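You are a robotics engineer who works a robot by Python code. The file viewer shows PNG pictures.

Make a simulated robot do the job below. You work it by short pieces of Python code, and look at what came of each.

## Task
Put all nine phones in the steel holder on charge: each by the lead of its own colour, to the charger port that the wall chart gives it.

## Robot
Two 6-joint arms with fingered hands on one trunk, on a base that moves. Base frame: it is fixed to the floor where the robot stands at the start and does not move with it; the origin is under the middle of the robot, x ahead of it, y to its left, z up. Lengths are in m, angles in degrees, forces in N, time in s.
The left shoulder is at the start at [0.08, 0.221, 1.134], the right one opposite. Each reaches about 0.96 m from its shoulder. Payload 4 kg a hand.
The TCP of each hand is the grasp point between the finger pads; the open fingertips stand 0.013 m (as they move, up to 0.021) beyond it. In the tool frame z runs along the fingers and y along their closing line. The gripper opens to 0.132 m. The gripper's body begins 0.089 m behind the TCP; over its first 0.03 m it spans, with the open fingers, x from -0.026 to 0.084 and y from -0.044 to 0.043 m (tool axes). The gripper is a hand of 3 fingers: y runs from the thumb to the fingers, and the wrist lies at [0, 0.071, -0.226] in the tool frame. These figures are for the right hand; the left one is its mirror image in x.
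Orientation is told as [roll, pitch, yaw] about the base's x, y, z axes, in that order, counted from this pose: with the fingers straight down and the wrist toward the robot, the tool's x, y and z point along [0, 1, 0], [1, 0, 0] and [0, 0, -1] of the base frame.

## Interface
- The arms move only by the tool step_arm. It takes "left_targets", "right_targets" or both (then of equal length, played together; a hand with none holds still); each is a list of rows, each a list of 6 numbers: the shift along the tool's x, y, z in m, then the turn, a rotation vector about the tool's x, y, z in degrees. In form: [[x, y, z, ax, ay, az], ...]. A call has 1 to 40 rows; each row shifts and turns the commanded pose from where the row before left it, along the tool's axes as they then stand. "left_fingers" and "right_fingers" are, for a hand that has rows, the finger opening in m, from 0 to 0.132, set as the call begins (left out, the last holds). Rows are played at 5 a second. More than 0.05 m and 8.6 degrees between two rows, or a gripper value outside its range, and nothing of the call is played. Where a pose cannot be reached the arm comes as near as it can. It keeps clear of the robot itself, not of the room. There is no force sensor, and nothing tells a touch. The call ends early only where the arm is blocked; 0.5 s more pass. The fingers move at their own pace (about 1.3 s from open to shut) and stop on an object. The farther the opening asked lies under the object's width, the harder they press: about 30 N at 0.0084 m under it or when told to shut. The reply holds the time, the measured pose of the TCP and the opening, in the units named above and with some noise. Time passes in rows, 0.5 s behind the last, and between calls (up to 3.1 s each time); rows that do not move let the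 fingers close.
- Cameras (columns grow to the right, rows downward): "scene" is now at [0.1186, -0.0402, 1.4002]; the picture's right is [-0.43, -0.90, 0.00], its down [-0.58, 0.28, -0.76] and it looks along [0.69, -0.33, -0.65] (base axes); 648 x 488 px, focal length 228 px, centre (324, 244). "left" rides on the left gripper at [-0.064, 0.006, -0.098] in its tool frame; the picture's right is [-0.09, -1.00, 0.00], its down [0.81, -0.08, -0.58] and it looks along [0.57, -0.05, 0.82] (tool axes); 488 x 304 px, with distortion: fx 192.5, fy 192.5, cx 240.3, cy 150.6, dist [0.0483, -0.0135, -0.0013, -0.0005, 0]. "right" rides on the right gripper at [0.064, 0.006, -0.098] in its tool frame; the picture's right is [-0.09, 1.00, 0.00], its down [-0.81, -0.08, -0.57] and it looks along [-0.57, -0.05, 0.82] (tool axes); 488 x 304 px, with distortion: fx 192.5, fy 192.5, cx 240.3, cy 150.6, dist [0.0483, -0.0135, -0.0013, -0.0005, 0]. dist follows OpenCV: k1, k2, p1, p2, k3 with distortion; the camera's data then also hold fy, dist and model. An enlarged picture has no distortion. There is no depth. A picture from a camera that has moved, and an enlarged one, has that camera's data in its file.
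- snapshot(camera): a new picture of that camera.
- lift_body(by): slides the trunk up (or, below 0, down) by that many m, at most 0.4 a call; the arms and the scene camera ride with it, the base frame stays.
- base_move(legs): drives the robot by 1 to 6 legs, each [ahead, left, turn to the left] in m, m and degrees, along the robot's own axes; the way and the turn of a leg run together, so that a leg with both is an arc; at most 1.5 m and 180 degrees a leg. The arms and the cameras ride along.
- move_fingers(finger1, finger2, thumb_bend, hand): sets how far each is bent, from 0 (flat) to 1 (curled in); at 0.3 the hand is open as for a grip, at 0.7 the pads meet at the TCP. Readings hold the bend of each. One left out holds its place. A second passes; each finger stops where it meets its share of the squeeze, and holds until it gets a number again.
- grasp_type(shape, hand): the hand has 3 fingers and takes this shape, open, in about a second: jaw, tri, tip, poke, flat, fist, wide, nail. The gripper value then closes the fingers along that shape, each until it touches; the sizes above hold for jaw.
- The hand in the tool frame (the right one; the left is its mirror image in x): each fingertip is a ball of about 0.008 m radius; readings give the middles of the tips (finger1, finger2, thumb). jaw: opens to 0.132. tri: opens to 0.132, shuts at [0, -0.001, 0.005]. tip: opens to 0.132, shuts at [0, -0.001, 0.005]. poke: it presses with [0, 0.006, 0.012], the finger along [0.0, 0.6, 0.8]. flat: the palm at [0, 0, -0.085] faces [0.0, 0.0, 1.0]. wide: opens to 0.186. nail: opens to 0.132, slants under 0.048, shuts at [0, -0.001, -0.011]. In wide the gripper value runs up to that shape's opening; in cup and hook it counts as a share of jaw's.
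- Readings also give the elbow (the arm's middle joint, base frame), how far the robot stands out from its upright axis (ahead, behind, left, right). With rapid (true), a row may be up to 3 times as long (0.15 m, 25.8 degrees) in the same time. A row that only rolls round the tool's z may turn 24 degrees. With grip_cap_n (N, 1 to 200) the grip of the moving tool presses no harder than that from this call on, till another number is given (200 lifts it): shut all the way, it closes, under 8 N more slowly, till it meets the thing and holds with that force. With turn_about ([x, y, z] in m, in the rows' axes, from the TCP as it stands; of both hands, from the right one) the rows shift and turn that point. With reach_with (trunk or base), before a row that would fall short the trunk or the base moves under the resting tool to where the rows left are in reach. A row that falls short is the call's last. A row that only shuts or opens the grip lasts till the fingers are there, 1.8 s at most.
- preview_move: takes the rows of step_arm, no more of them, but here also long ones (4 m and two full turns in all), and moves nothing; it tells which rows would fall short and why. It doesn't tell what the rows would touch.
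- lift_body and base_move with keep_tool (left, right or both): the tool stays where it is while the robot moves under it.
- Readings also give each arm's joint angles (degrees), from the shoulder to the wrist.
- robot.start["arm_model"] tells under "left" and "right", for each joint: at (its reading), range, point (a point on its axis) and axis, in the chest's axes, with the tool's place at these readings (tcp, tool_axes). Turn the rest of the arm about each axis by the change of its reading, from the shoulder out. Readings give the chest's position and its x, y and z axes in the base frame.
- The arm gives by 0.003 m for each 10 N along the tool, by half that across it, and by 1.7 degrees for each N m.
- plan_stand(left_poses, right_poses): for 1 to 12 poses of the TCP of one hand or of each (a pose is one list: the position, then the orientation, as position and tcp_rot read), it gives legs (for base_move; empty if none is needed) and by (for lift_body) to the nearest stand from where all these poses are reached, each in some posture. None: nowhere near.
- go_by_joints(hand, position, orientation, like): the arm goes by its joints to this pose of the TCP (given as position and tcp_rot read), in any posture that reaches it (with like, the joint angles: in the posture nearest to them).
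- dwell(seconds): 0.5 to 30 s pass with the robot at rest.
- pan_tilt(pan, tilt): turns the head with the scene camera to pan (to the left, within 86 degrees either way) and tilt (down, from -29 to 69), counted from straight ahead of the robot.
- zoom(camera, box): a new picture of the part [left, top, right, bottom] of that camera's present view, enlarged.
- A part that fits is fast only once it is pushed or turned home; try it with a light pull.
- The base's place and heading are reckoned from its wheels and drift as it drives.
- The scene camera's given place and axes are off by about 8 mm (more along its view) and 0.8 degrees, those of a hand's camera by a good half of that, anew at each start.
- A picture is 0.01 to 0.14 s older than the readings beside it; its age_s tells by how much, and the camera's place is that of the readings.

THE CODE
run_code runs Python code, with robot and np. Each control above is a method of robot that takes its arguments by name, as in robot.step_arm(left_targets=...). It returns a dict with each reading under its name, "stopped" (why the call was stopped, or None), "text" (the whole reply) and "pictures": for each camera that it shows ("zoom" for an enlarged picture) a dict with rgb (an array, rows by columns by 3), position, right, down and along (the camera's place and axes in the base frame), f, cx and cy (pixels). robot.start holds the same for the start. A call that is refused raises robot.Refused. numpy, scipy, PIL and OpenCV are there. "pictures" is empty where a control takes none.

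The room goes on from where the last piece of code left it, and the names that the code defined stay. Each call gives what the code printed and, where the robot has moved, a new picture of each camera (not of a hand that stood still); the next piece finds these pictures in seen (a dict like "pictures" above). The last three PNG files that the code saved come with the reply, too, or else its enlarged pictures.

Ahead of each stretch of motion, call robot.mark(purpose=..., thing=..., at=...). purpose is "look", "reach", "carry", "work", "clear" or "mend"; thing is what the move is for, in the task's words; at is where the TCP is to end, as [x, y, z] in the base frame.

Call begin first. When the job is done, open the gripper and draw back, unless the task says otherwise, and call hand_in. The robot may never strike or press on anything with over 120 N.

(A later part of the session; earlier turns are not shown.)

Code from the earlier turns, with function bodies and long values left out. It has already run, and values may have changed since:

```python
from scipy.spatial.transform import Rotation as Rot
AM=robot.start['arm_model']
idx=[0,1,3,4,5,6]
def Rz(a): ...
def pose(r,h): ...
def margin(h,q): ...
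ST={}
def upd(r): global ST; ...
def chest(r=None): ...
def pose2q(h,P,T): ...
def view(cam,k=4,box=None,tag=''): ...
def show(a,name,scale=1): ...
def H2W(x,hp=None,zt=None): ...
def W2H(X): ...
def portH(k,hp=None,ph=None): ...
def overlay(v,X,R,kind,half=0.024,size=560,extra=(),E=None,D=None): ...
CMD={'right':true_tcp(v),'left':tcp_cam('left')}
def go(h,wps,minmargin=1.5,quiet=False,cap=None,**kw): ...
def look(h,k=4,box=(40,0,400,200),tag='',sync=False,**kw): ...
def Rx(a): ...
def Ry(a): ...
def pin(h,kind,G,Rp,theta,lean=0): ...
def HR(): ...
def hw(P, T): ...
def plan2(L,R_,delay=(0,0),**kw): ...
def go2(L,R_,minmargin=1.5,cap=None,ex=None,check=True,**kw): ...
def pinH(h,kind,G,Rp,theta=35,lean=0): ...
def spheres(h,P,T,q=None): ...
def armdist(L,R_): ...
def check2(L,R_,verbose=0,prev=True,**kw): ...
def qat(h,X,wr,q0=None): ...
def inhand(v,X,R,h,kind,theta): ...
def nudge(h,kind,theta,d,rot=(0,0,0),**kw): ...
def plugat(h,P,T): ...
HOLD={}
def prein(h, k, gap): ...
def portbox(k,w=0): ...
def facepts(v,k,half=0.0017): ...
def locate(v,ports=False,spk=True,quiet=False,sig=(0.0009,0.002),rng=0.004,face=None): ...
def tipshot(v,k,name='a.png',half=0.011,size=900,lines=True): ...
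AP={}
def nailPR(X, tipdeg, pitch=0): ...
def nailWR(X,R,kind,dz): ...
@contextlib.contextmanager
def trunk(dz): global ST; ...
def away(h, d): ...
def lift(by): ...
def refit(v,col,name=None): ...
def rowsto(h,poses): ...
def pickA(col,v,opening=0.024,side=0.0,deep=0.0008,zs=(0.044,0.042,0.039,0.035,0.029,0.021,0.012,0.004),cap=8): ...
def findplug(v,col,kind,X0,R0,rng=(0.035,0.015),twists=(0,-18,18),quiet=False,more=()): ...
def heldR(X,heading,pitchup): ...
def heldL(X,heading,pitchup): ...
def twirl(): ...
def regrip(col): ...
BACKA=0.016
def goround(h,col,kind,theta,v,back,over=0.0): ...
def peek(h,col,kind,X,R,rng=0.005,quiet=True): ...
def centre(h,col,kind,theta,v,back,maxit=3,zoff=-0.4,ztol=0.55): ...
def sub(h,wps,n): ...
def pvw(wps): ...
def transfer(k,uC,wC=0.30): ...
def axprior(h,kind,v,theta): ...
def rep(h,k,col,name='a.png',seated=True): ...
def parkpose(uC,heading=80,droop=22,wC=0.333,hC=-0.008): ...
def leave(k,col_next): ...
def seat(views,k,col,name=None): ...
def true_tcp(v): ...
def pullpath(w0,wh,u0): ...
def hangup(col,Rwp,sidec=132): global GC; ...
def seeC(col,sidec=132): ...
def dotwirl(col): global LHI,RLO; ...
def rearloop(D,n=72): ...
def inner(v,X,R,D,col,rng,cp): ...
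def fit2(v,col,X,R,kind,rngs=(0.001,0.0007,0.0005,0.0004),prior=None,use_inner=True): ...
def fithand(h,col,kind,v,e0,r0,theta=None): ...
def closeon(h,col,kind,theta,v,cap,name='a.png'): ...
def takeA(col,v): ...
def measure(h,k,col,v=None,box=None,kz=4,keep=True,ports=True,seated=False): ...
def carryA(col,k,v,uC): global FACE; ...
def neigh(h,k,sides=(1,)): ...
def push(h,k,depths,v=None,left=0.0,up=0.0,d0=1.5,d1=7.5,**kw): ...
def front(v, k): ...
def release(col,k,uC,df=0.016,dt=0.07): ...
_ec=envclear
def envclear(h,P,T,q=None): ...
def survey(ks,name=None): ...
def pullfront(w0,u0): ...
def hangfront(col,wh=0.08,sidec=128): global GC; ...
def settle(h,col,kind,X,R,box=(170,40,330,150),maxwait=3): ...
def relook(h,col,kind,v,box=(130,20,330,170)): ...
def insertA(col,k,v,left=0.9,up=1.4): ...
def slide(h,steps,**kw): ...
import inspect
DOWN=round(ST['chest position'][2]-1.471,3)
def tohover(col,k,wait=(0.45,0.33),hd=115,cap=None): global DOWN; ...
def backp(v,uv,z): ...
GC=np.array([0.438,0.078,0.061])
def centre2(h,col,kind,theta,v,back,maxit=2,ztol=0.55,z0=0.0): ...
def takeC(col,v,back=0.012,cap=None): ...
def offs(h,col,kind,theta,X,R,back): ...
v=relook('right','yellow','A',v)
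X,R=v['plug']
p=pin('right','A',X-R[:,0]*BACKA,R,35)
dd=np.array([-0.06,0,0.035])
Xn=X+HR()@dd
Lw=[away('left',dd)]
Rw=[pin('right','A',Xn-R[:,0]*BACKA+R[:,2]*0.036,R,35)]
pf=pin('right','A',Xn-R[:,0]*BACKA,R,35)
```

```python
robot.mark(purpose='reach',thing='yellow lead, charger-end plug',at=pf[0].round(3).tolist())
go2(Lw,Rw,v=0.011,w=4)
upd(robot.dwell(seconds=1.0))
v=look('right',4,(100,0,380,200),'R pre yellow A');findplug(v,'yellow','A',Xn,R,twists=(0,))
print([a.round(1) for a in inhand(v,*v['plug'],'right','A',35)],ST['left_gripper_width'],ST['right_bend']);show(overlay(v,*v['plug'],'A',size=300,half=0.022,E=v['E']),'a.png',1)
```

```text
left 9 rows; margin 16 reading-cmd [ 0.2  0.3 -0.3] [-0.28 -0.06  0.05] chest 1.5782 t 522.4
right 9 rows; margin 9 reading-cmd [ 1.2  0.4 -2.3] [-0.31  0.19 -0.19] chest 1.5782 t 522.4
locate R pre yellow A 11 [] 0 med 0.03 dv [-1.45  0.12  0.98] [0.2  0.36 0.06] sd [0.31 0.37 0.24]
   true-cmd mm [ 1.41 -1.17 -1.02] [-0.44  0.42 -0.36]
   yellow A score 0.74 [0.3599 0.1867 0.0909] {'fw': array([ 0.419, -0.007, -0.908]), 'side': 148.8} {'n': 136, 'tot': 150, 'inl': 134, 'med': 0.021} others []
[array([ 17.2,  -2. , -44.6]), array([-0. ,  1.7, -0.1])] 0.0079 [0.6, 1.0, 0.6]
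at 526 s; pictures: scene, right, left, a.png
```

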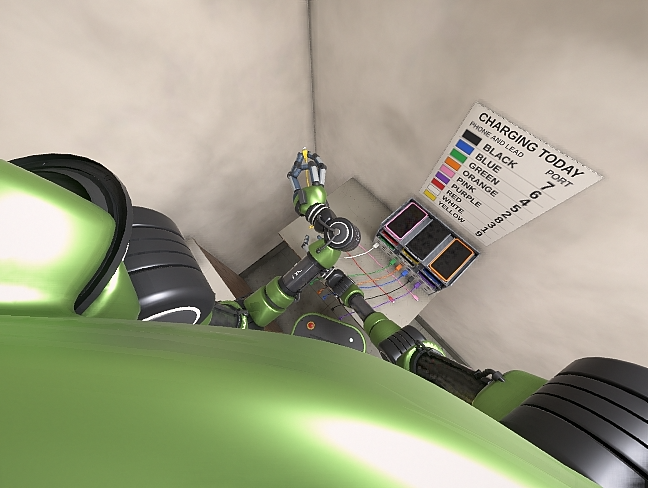

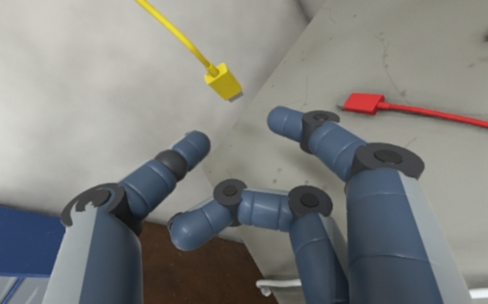

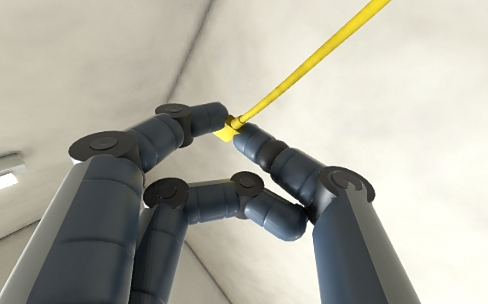

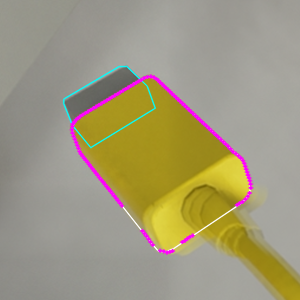

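```python
v=relook('right','yellow','A',v,box=(160,30,290,120));v=relook('right','yellow','A',v,box=(160,30,290,120))
X,R=v['plug'];pf=pin('right','A',X-R[:,0]*BACKA,R,35);print(margin('right',pose2q('right',*pf)));assert margin('right',pose2q('right',*pf))>4
vP=takeA('yellow',v)
```

```text
yellow A score 0.77 [0.3584 0.1861 0.0914] {'fw': array([ 0.431, -0.   , -0.902]), 'side': 149.0} {'n': 148, 'tot': 148, 'inl': 148, 'med': 0.014} others []
   yellow A score 0.78 [0.3584 0.1861 0.0914] {'fw': array([ 0.431, -0.   , -0.902]), 'side': 149.1} {'n': 148, 'tot': 148, 'inl': 148, 'med': 0.012} others []
10.294799687479014
   yellow A score 0.71 [0.3577 0.1868 0.0925] {'fw': array([ 0.421, -0.002, -0.907]), 'side': 148.6} {'n': 129, 'tot': 129, 'inl': 128, 'med': 0.022} others []
   off [-0.13  1.9  -1.12] [ 0.6 -0.5  0.4]
   off [-0.18  1.11  0.46] [ 0.7 -0.5  0.3]
closed [0.64, 1.0, 0.7] 0.0123 t 528.8
   in hand [array([17.6,  3.6,  1.5]), array([-2.8, -2.7,  1.4])] balls [[-16.2, 13.6, -0.8], [-17.2, -14.6, -0.9]] {'n': 63, 'tot': 65, 'inl': 54, 'inner': 32, 'bias': 0.04}
at 529 s; pictures: scene, right, a.png
```

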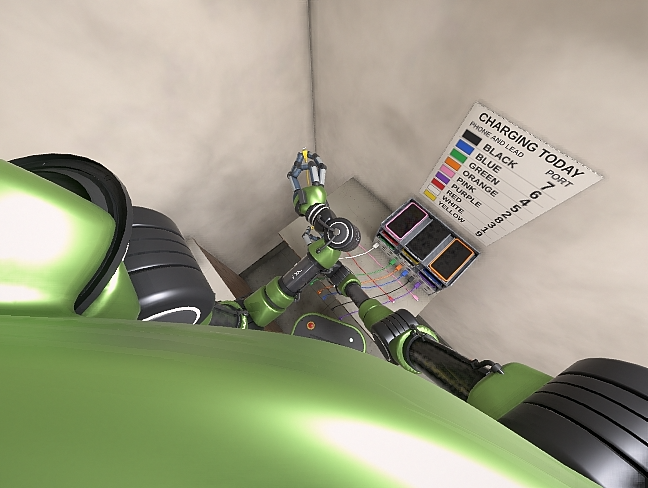

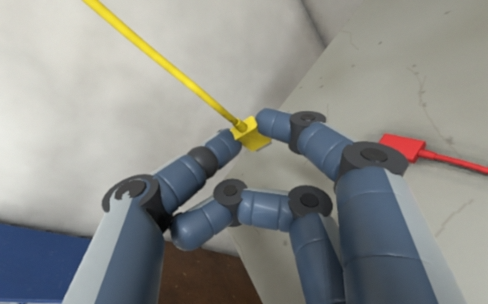

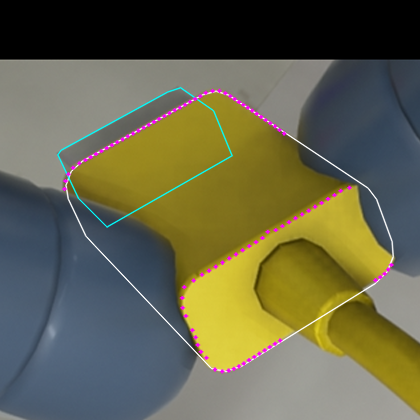

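```python
CMD['right']=true_tcp(vP);L,R_=transfer('p9',0.06)
L[0]=qat('left',(0.38,0.21,0.38),(-55,-98,32),[-20,0,120]);R_[0]=qat('right',(0.29,0.17,0.135),(95,-50,-5),[-45,5,65])
kw=dict(v=0.033,w=6.5,mode='hyb')
PS=check2(L,R_,verbose=3,**kw)
span=lambda PS:np.array([np.linalg.norm((lambda a,Ra,c,Rc:a-Ra[:,0]*0.032-c+Rc[:,0]*0.028)(*plugat('right',*r),*plugat('left',*l))) for l,r in zip(PS['left'],PS['right'])])
print(span(PS).round(3))
c,Rc=plugat('left',*L[-1]);print(np.linalg.norm(c-Rc[:,0]*0.028-H2W(portH('p9')+[0,0.032,0])))
pe=prein('right','p9',-0.014);q=pose2q('right',*pe);print(q[idx].round(0),margin('right',q),envclear('right',*pe))
```

```text
left 29 rows margin 13 jump 6 {'wall': (352, 0), 'holder': (179, 28), 'table': (76, 28), 'desk': (277, 0), 'body': (67, 6)} end q [-45. -10. 101.  28. -86. 128.]
  right 29 rows margin 13 jump 8 {'wall': (222, 28), 'holder': (27, 28), 'table': (30, 28), 'desk': (304, 0), 'body': (46, 28)} end q [ -6. -20.  98. -32. -91. -12.]
  arms apart mm 55 at row 13 end 79
    0 (array([0.37, 0.19, 0.48]), array([-34., -10., 126., -87., -99.,   8.])) (array([0.35, 0.19, 0.11]), array([-45.,  11.,  40., 151., -57., -31.])) 139
    3 (array([0.38, 0.19, 0.44]), array([-31., -13., 128., -73., -98.,  19.])) (array([0.33, 0.19, 0.12]), array([-39.,   5.,  55., 129., -52., -19.])) 139
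    6 (array([0.38, 0.21, 0.39]), array([-29., -16., 129., -57., -98.,  31.])) (array([0.31, 0.17, 0.13]), array([-34.,  -1.,  69., 105., -50.,  -8.])) 100
    9 (array([0.35, 0.23, 0.32]), array([-29., -20., 131., -40., -99.,  42.])) (array([0.26, 0.16, 0.13]), array([-29.,  -8.,  81.,  82., -52.,  -2.])) 73
    12 (array([0.29, 0.25, 0.26]), array([ -34.,  -24.,  131.,  -22., -101.,   52.])) (array([0.18, 0.15, 0.13]), array([-20., -17.,  96.,  58., -63.,   4.])) 57
    15 (array([0.23, 0.26, 0.2 ]), array([ -39.,  -24.,  128.,   -8., -102.,   64.])) (array([0.08, 0.13, 0.12]), array([-12., -24., 109.,  35., -76.,   7.])) 58
    18 (array([0.18, 0.27, 0.16]), array([ -42.,  -22.,  123.,    4., -101.,   79.])) (array([0.01, 0.12, 0.11]), array([-10., -28., 115.,  15., -83.,   6.])) 67
    21 (array([0.13, 0.28, 0.12]), array([-43., -18., 116.,  14., -97.,  94.])) (array([-0.07,  0.09,  0.1 ]), array([ -7., -29., 117.,  -4., -88.,  -2.])) 95
    24 (array([0.09, 0.29, 0.09]), array([-44., -14., 108.,  22., -92., 111.])) (array([-0.12,  0.07,  0.08]), array([ -4., -27., 112., -20., -92., -11.])) 113
    27 (array([0.05, 0.29, 0.08]), array([-45., -11., 101.,  28., -87., 127.])) (array([-0.14,  0.04,  0.04]), array([ -6., -21., 100., -31., -91., -12.])) 83
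   ['every row is in reach']
[0.347 0.333 0.311 0.291 0.272 0.254 0.238 0.223 0.208 0.193 0.18  0.171 0.166 0.166 0.17  0.179 0.187 0.195 0.205 0.216 0.229 0.241 0.254 0.265 0.274 0.28  0.285 0.289
 0.292]
0.3105722467873645
[ -3. -17.  95. -33. -90. -16.] 25.285050327048836 {'wall': np.float64(0.19179363208611905), 'holder': np.float64(-0.0032063679138809777), 'table': np.float64(0.030151678237800083), 'desk': np.float64(0.5154492224652839), 'body': np.float64(0.052204059488710985)}
at 529 s; pictures: scene
```

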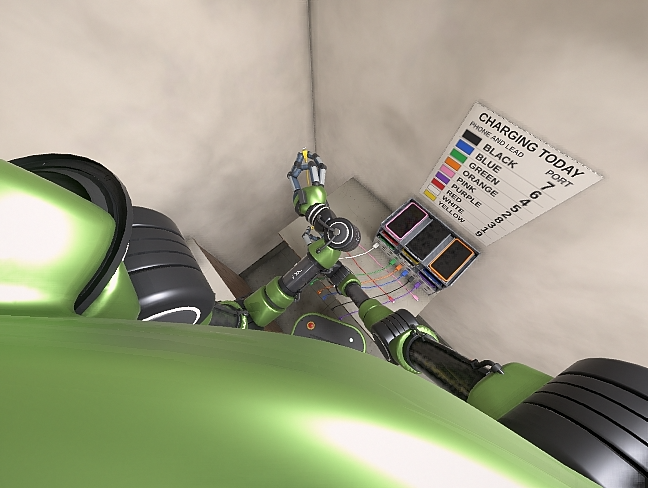

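```python
robot.mark(purpose='carry',thing='yellow lead, charger-end plug to port 9',at=R_[-1][0].round(3).tolist())
go2(L,R_,**kw);print(ST['left_gripper_width'],ST['right_gripper_width'])
FACE=None;v=measure('right','p9','yellow');FACE=facepts(v,'p9');print(len(FACE))
X,R=v['plug'];show(np.hstack([overlay(v,X,R,'A',half=0.02,size=480,E=v['E'],extra=[portbox('p9')]),tipshot(v,'p9',size=480,lines=False)]),'a.png',1)
```

```text
left 29 rows; margin 13 reading-cmd [-0.2 -2.  -3.3] [-0.36  0.07 -0.12] chest 1.5786 t 535.8
right 29 rows; margin 13 reading-cmd [ 0.4 -2.5 -5.6] [ 0.29 -0.15 -0.07] chest 1.5786 t 535.8
0.0079 0.0119
   tip in/left/up [-15.92  -0.46  -5.08] ang [ 0.5  2.  -1.6] | slip [-0.1 -0.4 -0.6] [ 0.3  1.7 -1.5] lag [-0.22 -0.26  4.11] n 57 71 20 loc sd [0.3  0.28 0.26]
17
at 536 s; pictures: scene, right, left, a.png
```

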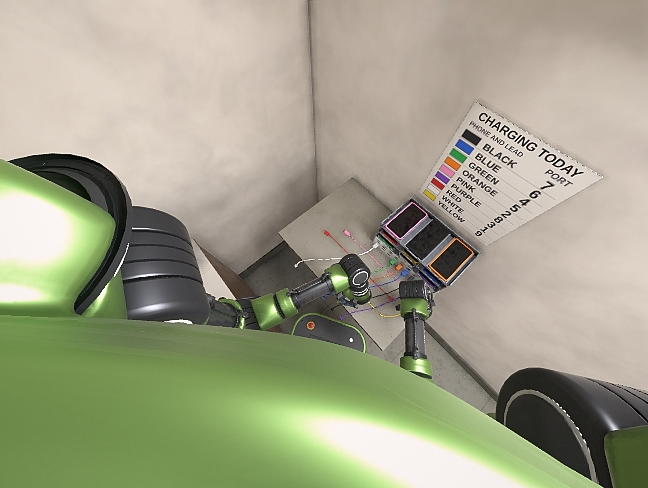

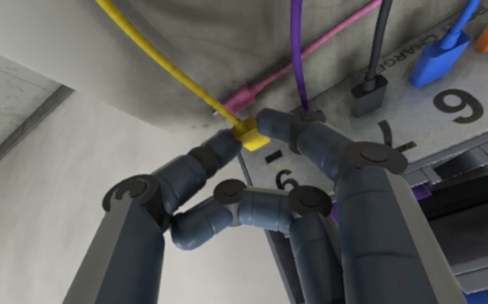

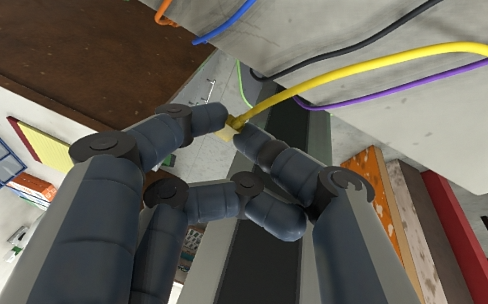

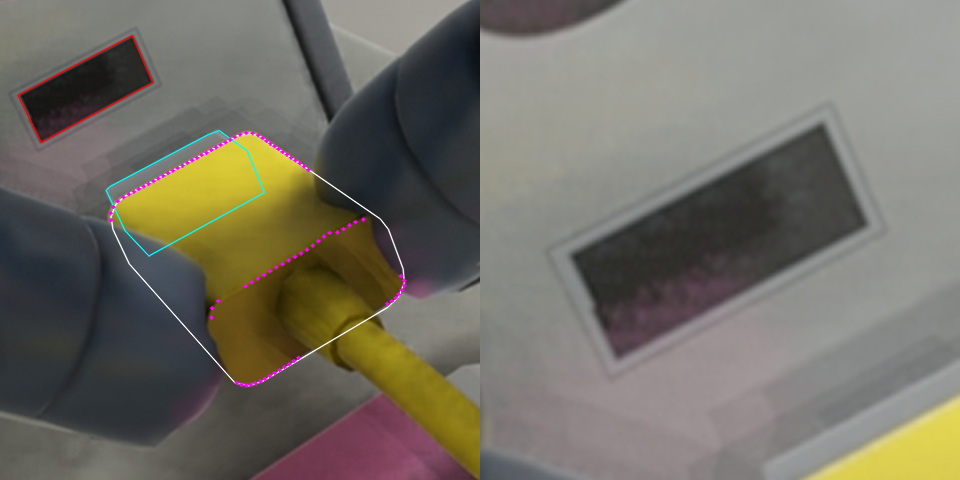

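```python
v=insertA('yellow','p9',v)
```

```text
tip in/left/up [-2.59  0.03  1.2 ] ang [-0.1 -0.3 -0.1] | slip [-0.1  0.   0.1] [-0.2  0.  -0.2] lag [-0.04 -0.   -0.99] n 62 75 15 loc sd [0.24 0.22 0.1 ]
   tip in/left/up [ 4.38 -0.37 -0.03] ang [0.5 2.2 1. ] | slip [ 0.5 -0.5 -1.4] [0.4 1.7 0.9] lag [ 5.56  1.01 -0.45] n 49 50 27 loc sd [0.21 0.21 0.09]
   balls [[-17.6, 12.3, 0.7], [-17.3, -13.9, 0.1]] t 538.6
   front 2.25
slide [ 5.1  0.4 -0.8] 
   tip in/left/up [ 8.53 -0.15  0.04] ang [1.5 1.5 1.3] | slip [-1.1  0.   0.5] [ 1.  -0.7  0.2] lag [ 5.45  1.17 -0.66] n 52 54 26 loc sd [0.2  0.21 0.1 ]
   balls [[-16.5, 12.4, 0.3], [-16.2, -13.8, 0.1]] t 539.8
   front 4.12
slide [-6.7 -0.9 -0.4] 
   tip in/left/up [ 8.89 -0.26  0.32] ang [ 1.6 -2.2 -0.4] | slip [ 1.4 -0.5  1. ] [-0.1 -3.3 -1.4] lag [-0.18 -0.42  0.34] n 52 53 22 loc sd [0.22 0.21 0.1 ]
   balls [[-18.2, 12.5, 0.3], [-17.3, -13.7, 0.1]] t 540.8
   front after pull 3.86
at 541 s; pictures: scene, right, a.png
```

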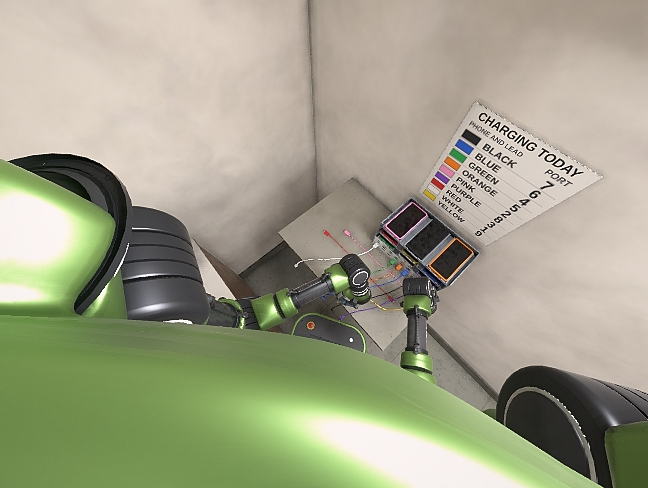

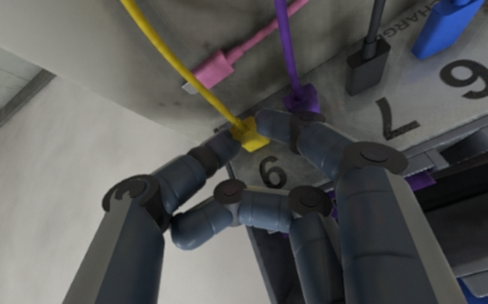

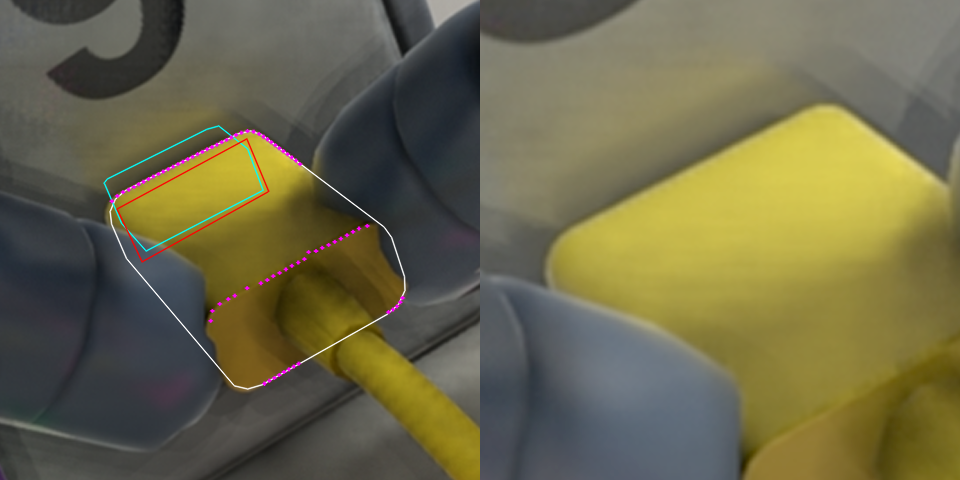

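```python
Lpk=parkpose(-0.005,80,35,0.338,-0.021);L=[(Lpk[0]+HR()@[0.004,-0.004,0.03],Lpk[1]),Lpk];R_=[away('right',(0,0.009,0.032))]
check2(L,R_,v=0.025,w=6,mode='hyb',prev=True)
t=robot.preview_move(left_targets=plan2(L,R_,v=0.025,w=6,mode='hyb')['left'][0].tolist())['text']
if 'fall short' not in t: release('yellow','p9',-0.005)
```

```text
left 8 rows margin 32 jump 8 {'wall': (381, 0), 'holder': (186, 0), 'table': (16, 7), 'desk': (260, 7), 'body': (84, 1)} end q [-63. -18.  92.  26. -50. 131.]
  right 8 rows margin 22 jump 1 {'wall': (201, 0), 'holder': (6, 0), 'table': (32, 0), 'desk': (514, 0), 'body': (42, 0)} end q [ -6. -21. 103. -34. -93. -16.]
  arms apart mm 90 at row 0 end 119
   ['every row is in reach']
[0.65, 1.0, 0.7] [0.64, 1.0, 0.64] [[0.0126, 0.018, 0.0053], [0.0002, -0.019, 0.0039]]
  left 8 rows margin 32 jump 8 {'wall': (381, 0), 'holder': (186, 0), 'table': (16, 7), 'desk': (260, 7), 'body': (85, 1)} end q [-63. -18.  92.  26. -50. 131.]
  right 8 rows margin 22 jump 1 {'wall': (201, 0), 'holder': (6, 0), 'table': (32, 0), 'desk': (514, 0), 'body': (42, 0)} end q [ -5. -21. 103. -34. -93. -16.]
  arms apart mm 90 at row 0 end 119
left 8 rows; margin 32 reading-cmd [-1.8 -2.  -3.7] [-0.48 -0.12 -0.1 ] chest 1.5797 t 544.4
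right 8 rows; margin 22 reading-cmd [ 2.2 -0.1 -1.4] [ 0.11 -0.23  0.06] chest 1.5797 t 544.4
at 546 s; pictures: scene, right, left
```

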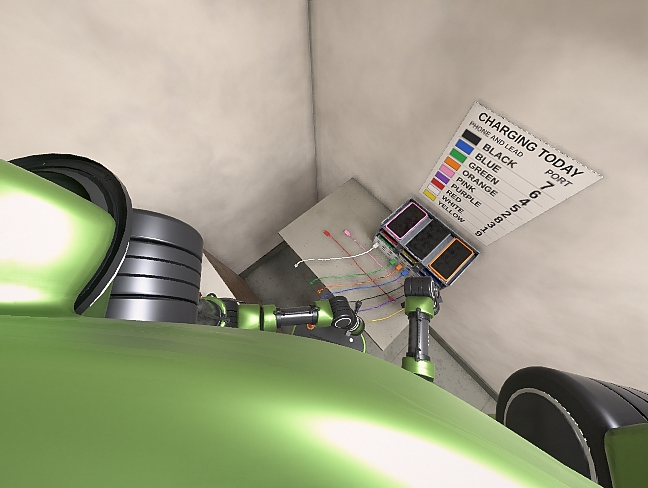

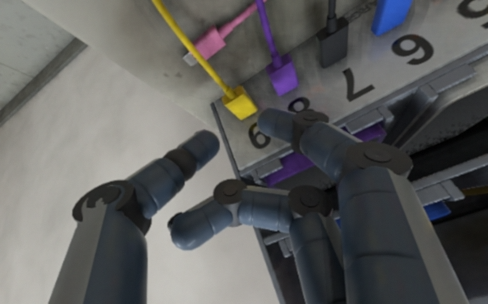

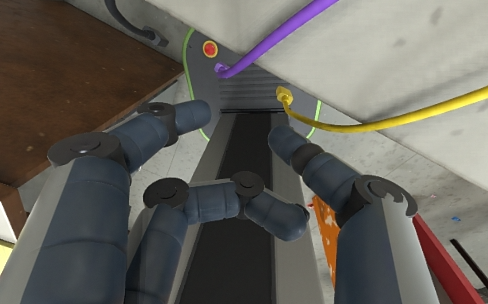

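```python
def tohover(col,k,wait=(0.45,0.33),hd=115,cap=None):
    global DOWN
    DOWN=round(ST['chest position'][2]-1.471,3)
    LWp=hw(*pinH('left','C',[*wait,0.15+DOWN],Rz(hd)@Ry(75),40));u=W2H(CMD['left'][0])[0]
    L=[away('left',(0.012,-0.012,0.06)),qat('left',(0.25+u*0.5,0.255,0.155),(48,-98,76),[10,-10,110]),LWp];R_=leave(k,col)[1:]
    PS=check2(L,R_,v=0.04,w=8,mode='hyb',prev=False);assert min(armdist(a,b) for a,b in zip(PS['left'],PS['right']))>0.04
    robot.mark(purpose='reach',thing=col+' lead, charger-end plug',at=nailWR(*AP[col],'A',0)[0].round(3).tolist())
    go2(L,R_,v=0.04,w=8,mode='hyb',cap=cap)
    upd(robot.grasp_type(shape='nail',hand='right'))
    lift(-DOWN)
    v=look('right',4,(100,40,380,230),f'R over {col} A');refit(v,col);return v
v=tohover('pink','p9')
survey([('p8','purple'),('p9','yellow')],'a.png')
```

```text
left 22 rows margin 12 jump 9 {'wall': (381, 8), 'holder': (191, 8), 'table': (18, 0), 'desk': (264, 0), 'body': (37, 11)} end q [  51.  -14.  124.   66. -103.   71.]
  right 22 rows margin 22 jump 7 {'wall': (191, 21), 'holder': (21, 0), 'table': (66, 0), 'desk': (455, 8), 'body': (48, 0)} end q [ -38.   23.   70.  -37.  -78. -111.]
  arms apart mm 49 at row 5 end 183
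left 22 rows; margin 12 reading-cmd [-0.1 -0.6 -2.5] [-0.    0.04  0.1 ] chest 1.578 t 552.4
right 22 rows; margin 22 reading-cmd [ 0.7  0.2 -1.3] [ 0.19 -0.12 -0.09] chest 1.578 t 552.4
lift -0.109 got -0.1071 chest 1.4709 stopped None t 555.1
locate R over pink A 8 [] 0 med 0.09 dv [-0.83  0.71 -1.02] [0.02 0.02 0.04] sd [0.3  0.26 0.16]
   true-cmd mm [ 1.15 -0.43 -0.88] [ 0.14 -0.11 -0.21]
pink [0.266  0.055  0.0041] 2.1 {'n': 154, 'tot': 154, 'inl': 99, 'med': 0.062}
  seat p8 purple gap/left/up [-0.31  0.    0.02] [ 1.5 -4.9 -0.6] {'n': 165, 'tot': 165, 'inl': 65, 'med': 0.216}
  seat p9 yellow gap/left/up [-0.06 -0.51  0.04] [-10.2   1.8   0.5] {'n': 168, 'tot': 172, 'inl': 116, 'med': 0.097}
at 555 s; pictures: scene, right, left, a.png
```

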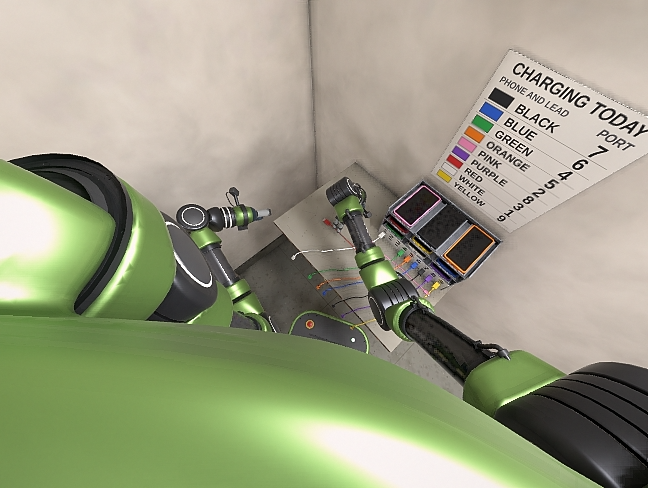

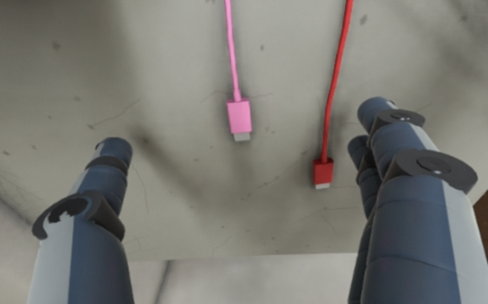

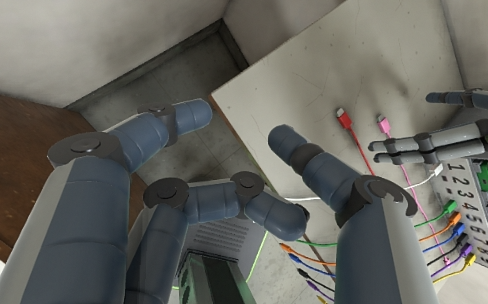

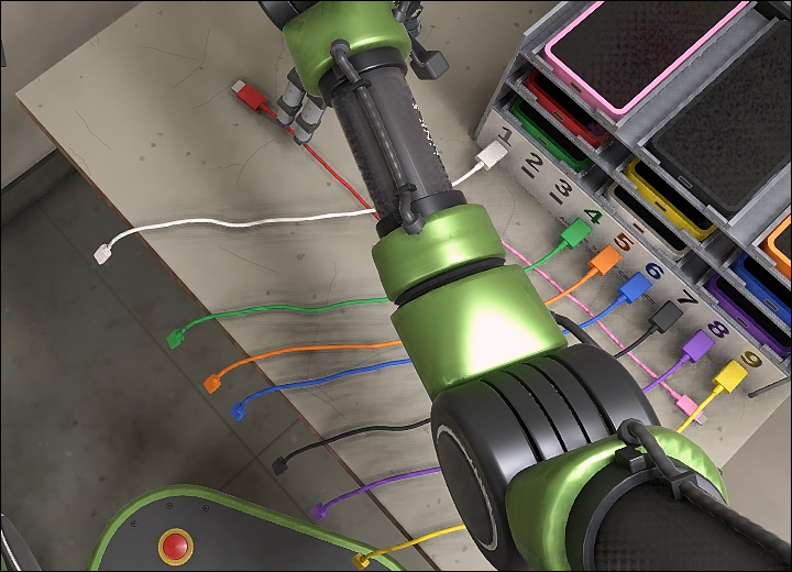

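```python
v3=pickA('pink',v)
```

```text
shut 0.0127 [[0.0117, 0.0142, -0.01], [-0.0125, 0.0139, -0.0105], [0.0002, -0.0155, -0.0129]]
up 0.0096 [[0.0119, 0.0119, -0.0109], [-0.0118, 0.0121, -0.0112], [-0.0004, -0.013, -0.0136]] 561.3
at 561 s; pictures: scene, right, a.png
```

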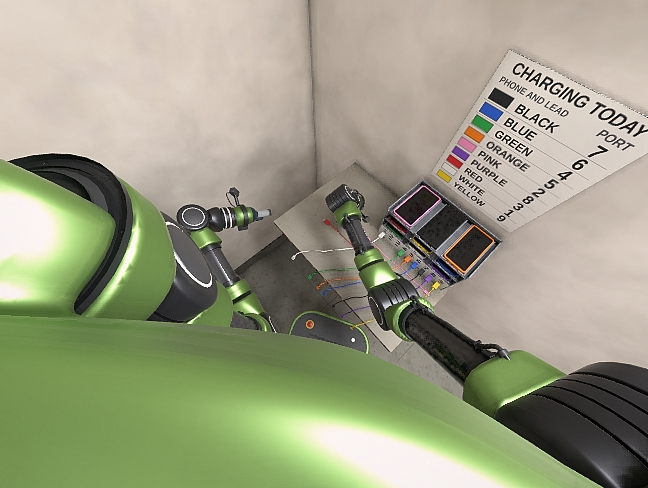

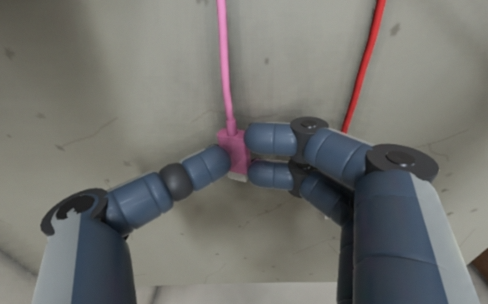

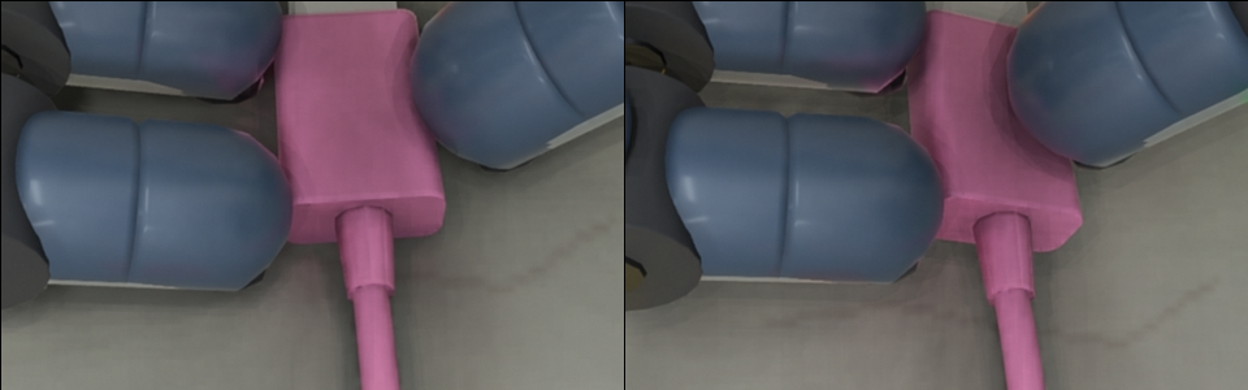

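```python
Rwp=[hw(*nailPR([0.356,0.06,0.038],2,12)),hw(*nailPR([0.495,0.068,0.125],358,40)),hw(*nailPR([0.505,0.075,0.235],350,62)),hw(*nailPR([0.44,0.08,0.343],332,86))]
PS=check2(None,Rwp,v=0.026,w=6,mode='hyb',g=(0,0,-0.007))
assert min(armdist(a,b) for a,b in zip(PS['left'],PS['right']))>0.045
go2(None,Rwp,v=0.026,w=6,mode='hyb',g=(0,0,-0.007),minmargin=3);print(ST['right_gripper_width'])
vs=view('scene',4,(270,170,450,330),'all');show(vs['rgb'],'a.png',1.1)
```

```text
right 22 rows margin 18 jump 6 {'wall': (191, 0), 'holder': (52, 0), 'table': (24, 0), 'desk': (397, 21), 'body': (233, 21)} end q [-51.  22.  88. -76. -63. -27.]
  arms apart mm 127 at row 21 end 127
   ['every row is in reach']
right 22 rows; margin 18 reading-cmd [-0.3 -0.  -2.8] [-0.28 -0.05  0.43] chest 1.4725 t 566.2
0.0091
at 566 s; pictures: scene, right, a.png
```

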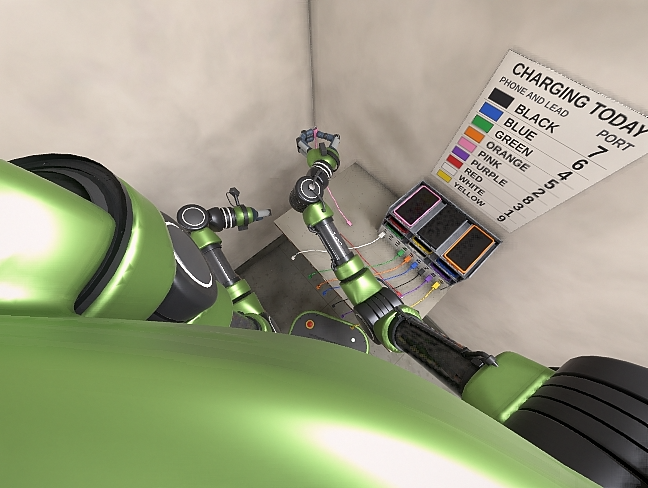

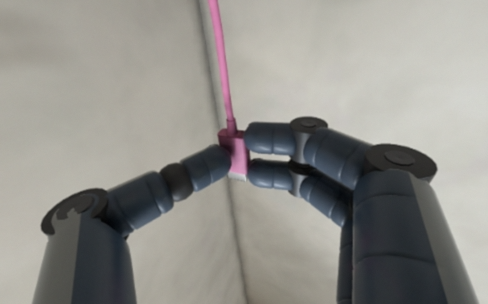

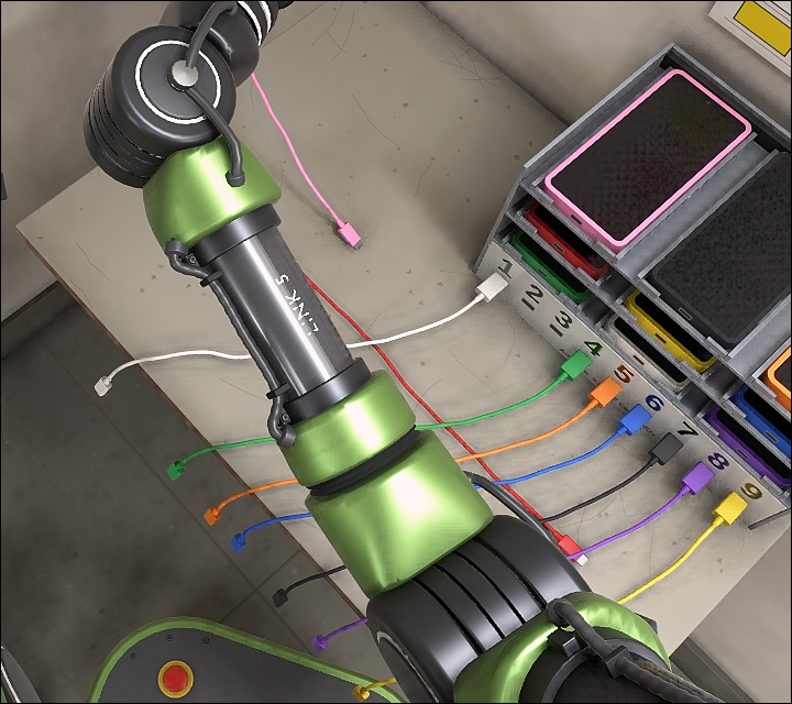

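```python
v=view('right',6,[200,110,281,185],'pink in nails');locate(v,quiet=True)
P,T=true_tcp(v);HOLD['right']=(np.array([-0.012,0,-0.003]),np.diag([-1.,1,-1]));X0,R0=plugat('right',P,T)
X,R=findplug(v,'pink','A',X0,R0,rng=(0.003,0.003),twists=(0,-20,20,-40,40),quiet=True)
print(R0.T@(X-X0)*1000,np.degrees(Rot.from_matrix(R0.T@R).as_rotvec()));show(np.hstack([overlay(v,X,R,'A',size=420,half=0.02,E=v['E'])]),'a.png',1)
```

```text
[-0.4364 -1.8555  3.1774] [24.4399 -1.6949  0.5043]
at 566 s; pictures: a.png
```

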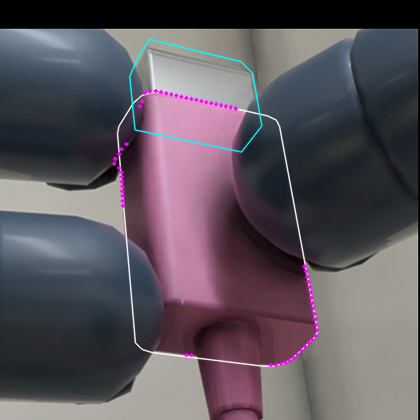

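```python
trunk(0.108)
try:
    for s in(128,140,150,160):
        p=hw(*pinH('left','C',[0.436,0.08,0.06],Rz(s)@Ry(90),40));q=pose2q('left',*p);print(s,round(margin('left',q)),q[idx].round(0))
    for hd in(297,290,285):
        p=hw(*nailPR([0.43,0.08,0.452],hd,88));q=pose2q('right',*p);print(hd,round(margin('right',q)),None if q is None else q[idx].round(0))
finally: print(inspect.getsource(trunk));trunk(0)
print(chest()[0])
```

```text
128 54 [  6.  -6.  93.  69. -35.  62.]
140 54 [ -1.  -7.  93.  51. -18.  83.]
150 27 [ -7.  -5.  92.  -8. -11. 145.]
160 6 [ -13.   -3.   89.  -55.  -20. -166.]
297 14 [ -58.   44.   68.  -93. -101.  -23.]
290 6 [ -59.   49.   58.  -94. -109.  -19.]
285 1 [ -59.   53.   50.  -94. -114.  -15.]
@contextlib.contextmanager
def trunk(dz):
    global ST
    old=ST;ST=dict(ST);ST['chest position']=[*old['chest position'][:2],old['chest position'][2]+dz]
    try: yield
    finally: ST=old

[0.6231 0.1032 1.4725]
at 566 s; pictures: none, as the robot has not moved
```

```python
with trunk(0.108):
    for s in(128,135,140,145,150,160):
        p=hw(*pinH('left','C',[0.436,0.08,0.06],Rz(s)@Ry(90),40));q=pose2q('left',*p);print(s,round(margin('left',q)),q[idx].round(0))
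    for hd in(297,290,285):
        for wh in(0.08,0.04,0.0):
            p=hw(*nailPR([0.43,wh,0.452],hd,88));q=pose2q('right',*p);print(hd,wh,round(margin('right',q)),None if q is None else q[idx].round(0))
print(np.array(AM['left']['range'])[idx])
```

```text
128 43 [  6.  -0.  68.  99. -33.  27.]
135 43 [  2.  -1.  68. 107. -23.  22.]
140 43 [ -1.  -1.  68. 119. -16.  13.]
145 21 [ -4.  -0.  68. 143. -10.  -9.]
150 -6 [  -7.    0.   67. -170.   -9.  -54.]
160 38 [ -13.    3.   63. -116.  -18. -102.]
297 0.08 13 [ -58.   41.   56.  -90. -102.   -7.]
297 0.04 17 [-55.  41.  55. -89. -98.  -7.]
297 0.0 21 [-51.  42.  53. -89. -94.  -6.]
290 0.08 6 [ -59.   48.   43.  -88. -109.   -1.]
290 0.04 10 [ -55.   48.   41.  -88. -105.   -0.]
290 0.0 13 [ -52.   50.   39.  -88. -102.    1.]
285 0.08 1 [ -59.   55.   28.  -85. -114.    7.]
285 0.04 0 [ -55.   57.   25.  -85. -110.    8.]
285 0.0 -8 [ -52.   61.   17.  -85. -106.   12.]
[[-107.  107.]
 [ -66.  124.]
 [   2.  147.]
 [-164.  164.]
 [-115.  115.]
 [-172.  172.]]
at 566 s; pictures: none, as the robot has not moved
```

```python
def hangfront(col,wh=0.08,sidec=128,hd=297):
    global GC
    lift(round(1.58-ST['chest position'][2],3));assert ST['right_gripper_width']>0.004
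    ft=np.array(ST['right_fingertips']);yo=(ft[:2,1].mean()+ft[2,1])/2
    Rh=hw(*nailPR([0.43,wh,0.452],hd,88));c=W2H(Rh[0]+Rh[1]@[0,yo,-0.003]);GC=np.array([c[0]+0.004,c[1]+0.001,c[2]-0.392])
    Lpre=hw(*pinH('left','C',GC+Rz(sidec)[:,0]*0.038,Rz(sidec)@Ry(90),40));kw=dict(v=0.03,w=6,mode='hyb',stretch=False,delay=(2,0))
    check2([Lpre],[Rh],prev=False,**kw)
    robot.mark(purpose='reach',thing=col+' lead, phone-end plug',at=H2W(GC).round(3).tolist())
    go2([Lpre],[Rh],**kw);print(ST['right_gripper_width'],GC.round(3))
hangfront('pink',0.075,133,290);v=seeC('pink',133)
v=relook('left','pink','C',v,box=(160,30,330,140))
```

```text
lift 0.108 got 0.105 chest 1.5775 stopped None t 568.0
  left 15 rows margin 15 jump 7 {'wall': (271, 14), 'holder': (192, 14), 'table': (51, 14), 'desk': (249, 10), 'body': (51, 7)} end q [  1.  -6.  74. 104. -24.  25.]
  right 15 rows margin 6 jump 8 {'wall': (243, 0), 'holder': (289, 0), 'table': (320, 0), 'desk': (465, 2), 'body': (233, 0)} end q [ -58.   48.   43.  -89. -109.   -1.]
  arms apart mm 96 at row 3 end 113
left 15 rows; margin 15 reading-cmd [-1.1 -0.1 -1.9] [ -9.75  99.48 -35.5 ] chest 1.5778 t 573.1
right 15 rows; margin 6 reading-cmd [ 1.1 -0.3  1. ] [ 72.33  63.68 -44.36] chest 1.5778 t 573.1
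0.009 [0.434 0.072 0.06 ]
locate L pre pink C 10 [] 0 med 0.04 dv [1.47 0.41 0.06] [0.01 0.24 0.13] sd [0.21 0.21 0.2 ]
   true-cmd mm [-0.55 -0.97 -2.05] [-0.41 -0.04 -0.07]
   pink C score 0.65 [0.4376 0.0754 0.0483] {'fw': array([ 0.021,  0.003, -1.   ]), 'side': 133.1} {'n': 118, 'tot': 118, 'inl': 118, 'med': 0.007} others [(0.99, 133.1), (0.99, 133.1)]
[array([  9.8,  -5.8, -37.1]), array([-0.2,  0.4, -1.2])]
   pink C score 0.67 [0.4377 0.0752 0.0483] {'fw': array([ 0.021,  0.007, -1.   ]), 'side': 133.4} {'n': 118, 'tot': 118, 'inl': 118, 'med': 0.007} others []
at 573 s; pictures: scene, right, left, a.png
```

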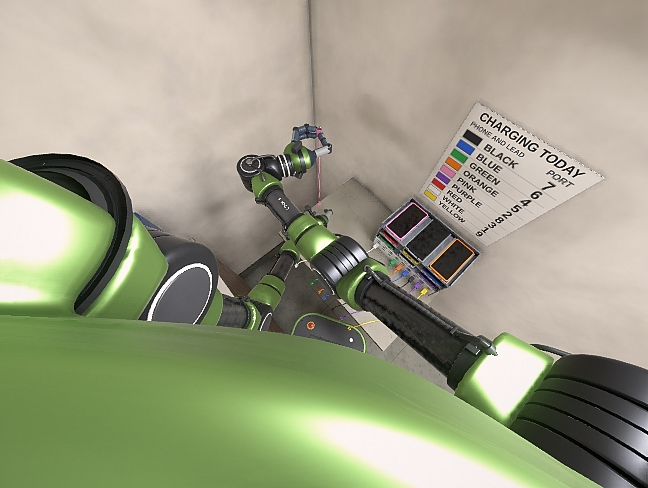

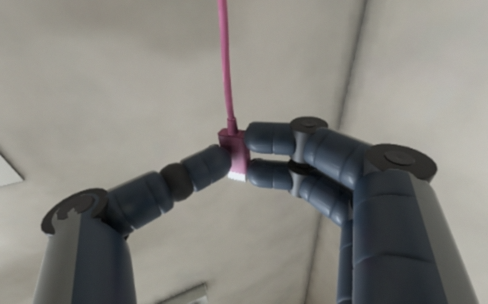

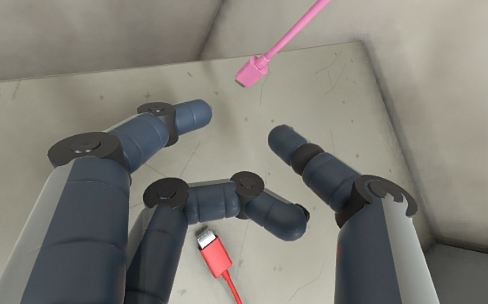

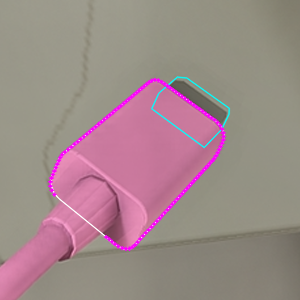

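```python
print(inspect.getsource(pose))
R0=np.array([[0,1,0],[1,0,0],[0,0,-1.]]).T
for h in('left','right'):
    P,T=pose(ST,h);print(np.degrees(Rot.from_matrix(T@CMD[h][1].T).as_rotvec()).round(2))
import types
names=set()
for n,f in list(globals().items()):
    if isinstance(f,types.FunctionType) and f.__globals__ is globals():
        def walk(c):
            import dis
            for i in dis.get_instructions(c):
                if i.opname=='LOAD_GLOBAL': names.add(i.argval)
            for k in c.co_consts:
                if isinstance(k,types.CodeType): walk(k)
        walk(f.__code__)
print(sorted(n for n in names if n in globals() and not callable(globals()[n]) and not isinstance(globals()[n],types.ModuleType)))
```

```text
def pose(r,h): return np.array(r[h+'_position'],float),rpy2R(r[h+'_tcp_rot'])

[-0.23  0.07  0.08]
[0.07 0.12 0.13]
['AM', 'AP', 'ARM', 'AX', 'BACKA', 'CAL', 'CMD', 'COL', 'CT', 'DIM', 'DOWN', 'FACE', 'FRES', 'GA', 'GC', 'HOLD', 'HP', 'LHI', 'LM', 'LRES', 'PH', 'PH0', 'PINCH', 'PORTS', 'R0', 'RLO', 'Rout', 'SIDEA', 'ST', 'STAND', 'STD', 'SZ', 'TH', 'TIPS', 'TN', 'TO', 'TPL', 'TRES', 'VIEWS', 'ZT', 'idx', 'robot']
at 573 s; pictures: none, as the robot has not moved
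```

```python
def takeC(col,v,back=0.012,cap=None,roll=4.0,z0=-0.55,theta=40,maxit=2,ztol=0.6):
    h='left';X,R=v['plug'];CMD[h]=true_tcp(v)
    go(h,[pin(h,'C',X-R[:,0]*back-R[:,2]*z0/1000,R@Rx(roll),theta)],v=0.012,quiet=True)
    for it in range(maxit+1):
        v=offs(h,col,'C',theta,X,R,back);X,R=v['plug'];e=v['e'];ez=v['ez']-z0;r=v['r']+[roll,0,0]
        if (abs(e[0])<2.0 and abs(e[1])<2.3 and abs(ez)<ztol and abs(r[0])<4): break
        assert it<maxit,'not centred'
        m=np.where(np.abs(e)>(1.2,1.4,0),e*0.8,0);m[2]=0.9*ez+v['s']*m[1]
        nudge(h,'C',theta,m,np.where(np.abs(r)>2.5,r,0),quiet=True)
    v=closeon(h,col,'C',theta,v,cap=cap)
    assert 0.005<ST['left_gripper_width']<0.0125 and np.abs(v['balls'][:,2]).max()<2.2,'poor pinch'
    return v
v=takeC('pink',v)
```

```text
t 574.8 off [ 0.48  0.7  -0.09] z to line 0.16 [-3.6  0.5 -0.2]
   t 575.3 off [ 0.42  0.32 -0.46] z to line -0.35 [-3.6  0.5 -0.2]
closed [0.66, 1.0, 0.72] 0.008 t 576.4
   in hand [array([13. , -3.4,  2.1]), array([ 3.3,  0.5, -4.5])] balls [[-11.5, -11.8, -1.9], [-13.0, 11.8, -1.1]] {'n': 31, 'tot': 34, 'inl': 25, 'inner': 13, 'bias': -0.0}
at 576 s; pictures: scene, left, a.png
```

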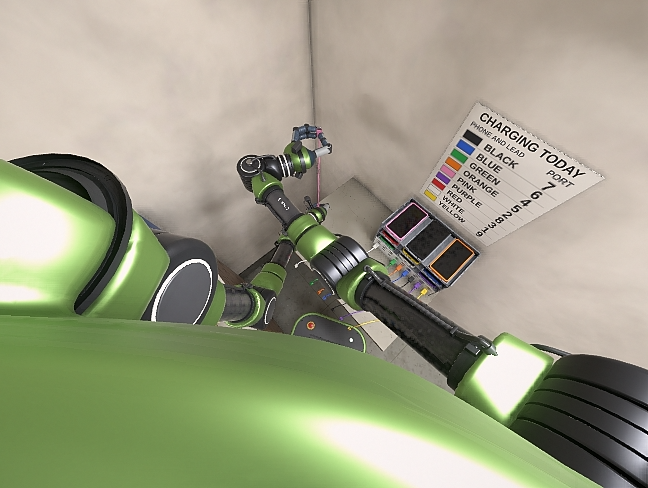

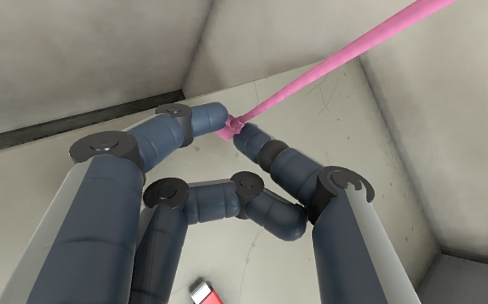

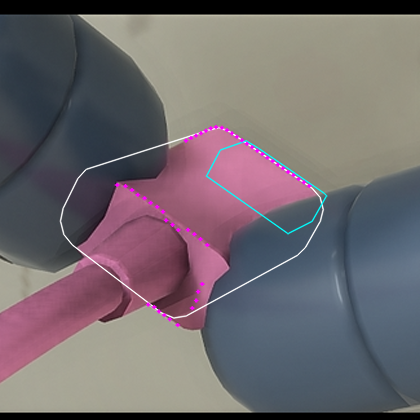

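```python
dotwirl('pink')
GA=np.array([0.403,0.186,0.066]);v=regrip('pink')
v=relook('right','pink','A',v)
print([a.round(1) for a in inhand(v,*v['plug'],'right','A',35)]);show(overlay(v,*v['plug'],'A',size=300,half=0.022,E=v['E']),'a.png',1)
```

```text
left 30 rows margin 17 jump 9 {'wall': (258, 0), 'holder': (213, 0), 'table': (55, 0), 'desk': (261, 3), 'body': (91, 22)} end q [-24.  -8. 119. -83. -95.  17.]
  right 30 rows margin 7 jump 11 {'wall': (242, 7), 'holder': (74, 18), 'table': (59, 29), 'desk': (333, 29), 'body': (138, 18)} end q [-45.  14.  52.  87. -28.  11.]
  arms apart mm 83 at row 29 end 83
  span [0.349 0.349 0.341]
left 30 rows; margin 17 reading-cmd [0.7 0.8 2.2] [-0.02 -0.    0.17] chest 1.5784 t 583.7
right 30 rows; margin 7 reading-cmd [-1.4  0.6 -2.1] [-0.14  0.33  0.23] chest 1.5784 t 583.7
0.0075 0.0089
[0.61, 0.94, 0.6] 588.1 [-49.  10.  54. 125. -23.  -1.]
locate R pre pink A 4 [] 0 med 0.06 dv [0.01 0.33 0.74] [-0.03  0.01 -0.02] sd [0.42 0.43 0.54]
   true-cmd mm [-2.36 -1.48  1.73] [0.1  0.06 0.25]
   pink A score 0.65 [0.3998 0.1824 0.0547] {'fw': array([ 0.036,  0.01 , -0.999]), 'side': 155.3} {'n': 148, 'tot': 148, 'inl': 148, 'med': 0.012} others [(0.99, 155.3), (0.99, 155.3)]
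   pink A score 0.73 [0.3995 0.1826 0.0551] {'fw': array([ 0.037,  0.01 , -0.999]), 'side': 155.3} {'n': 148, 'tot': 148, 'inl': 148, 'med': 0.014} others []
[array([ 12.9,   2.3, -36. ]), array([-3.1,  1.8, -1.4])]
at 588 s; pictures: scene, right, left, a.png
```

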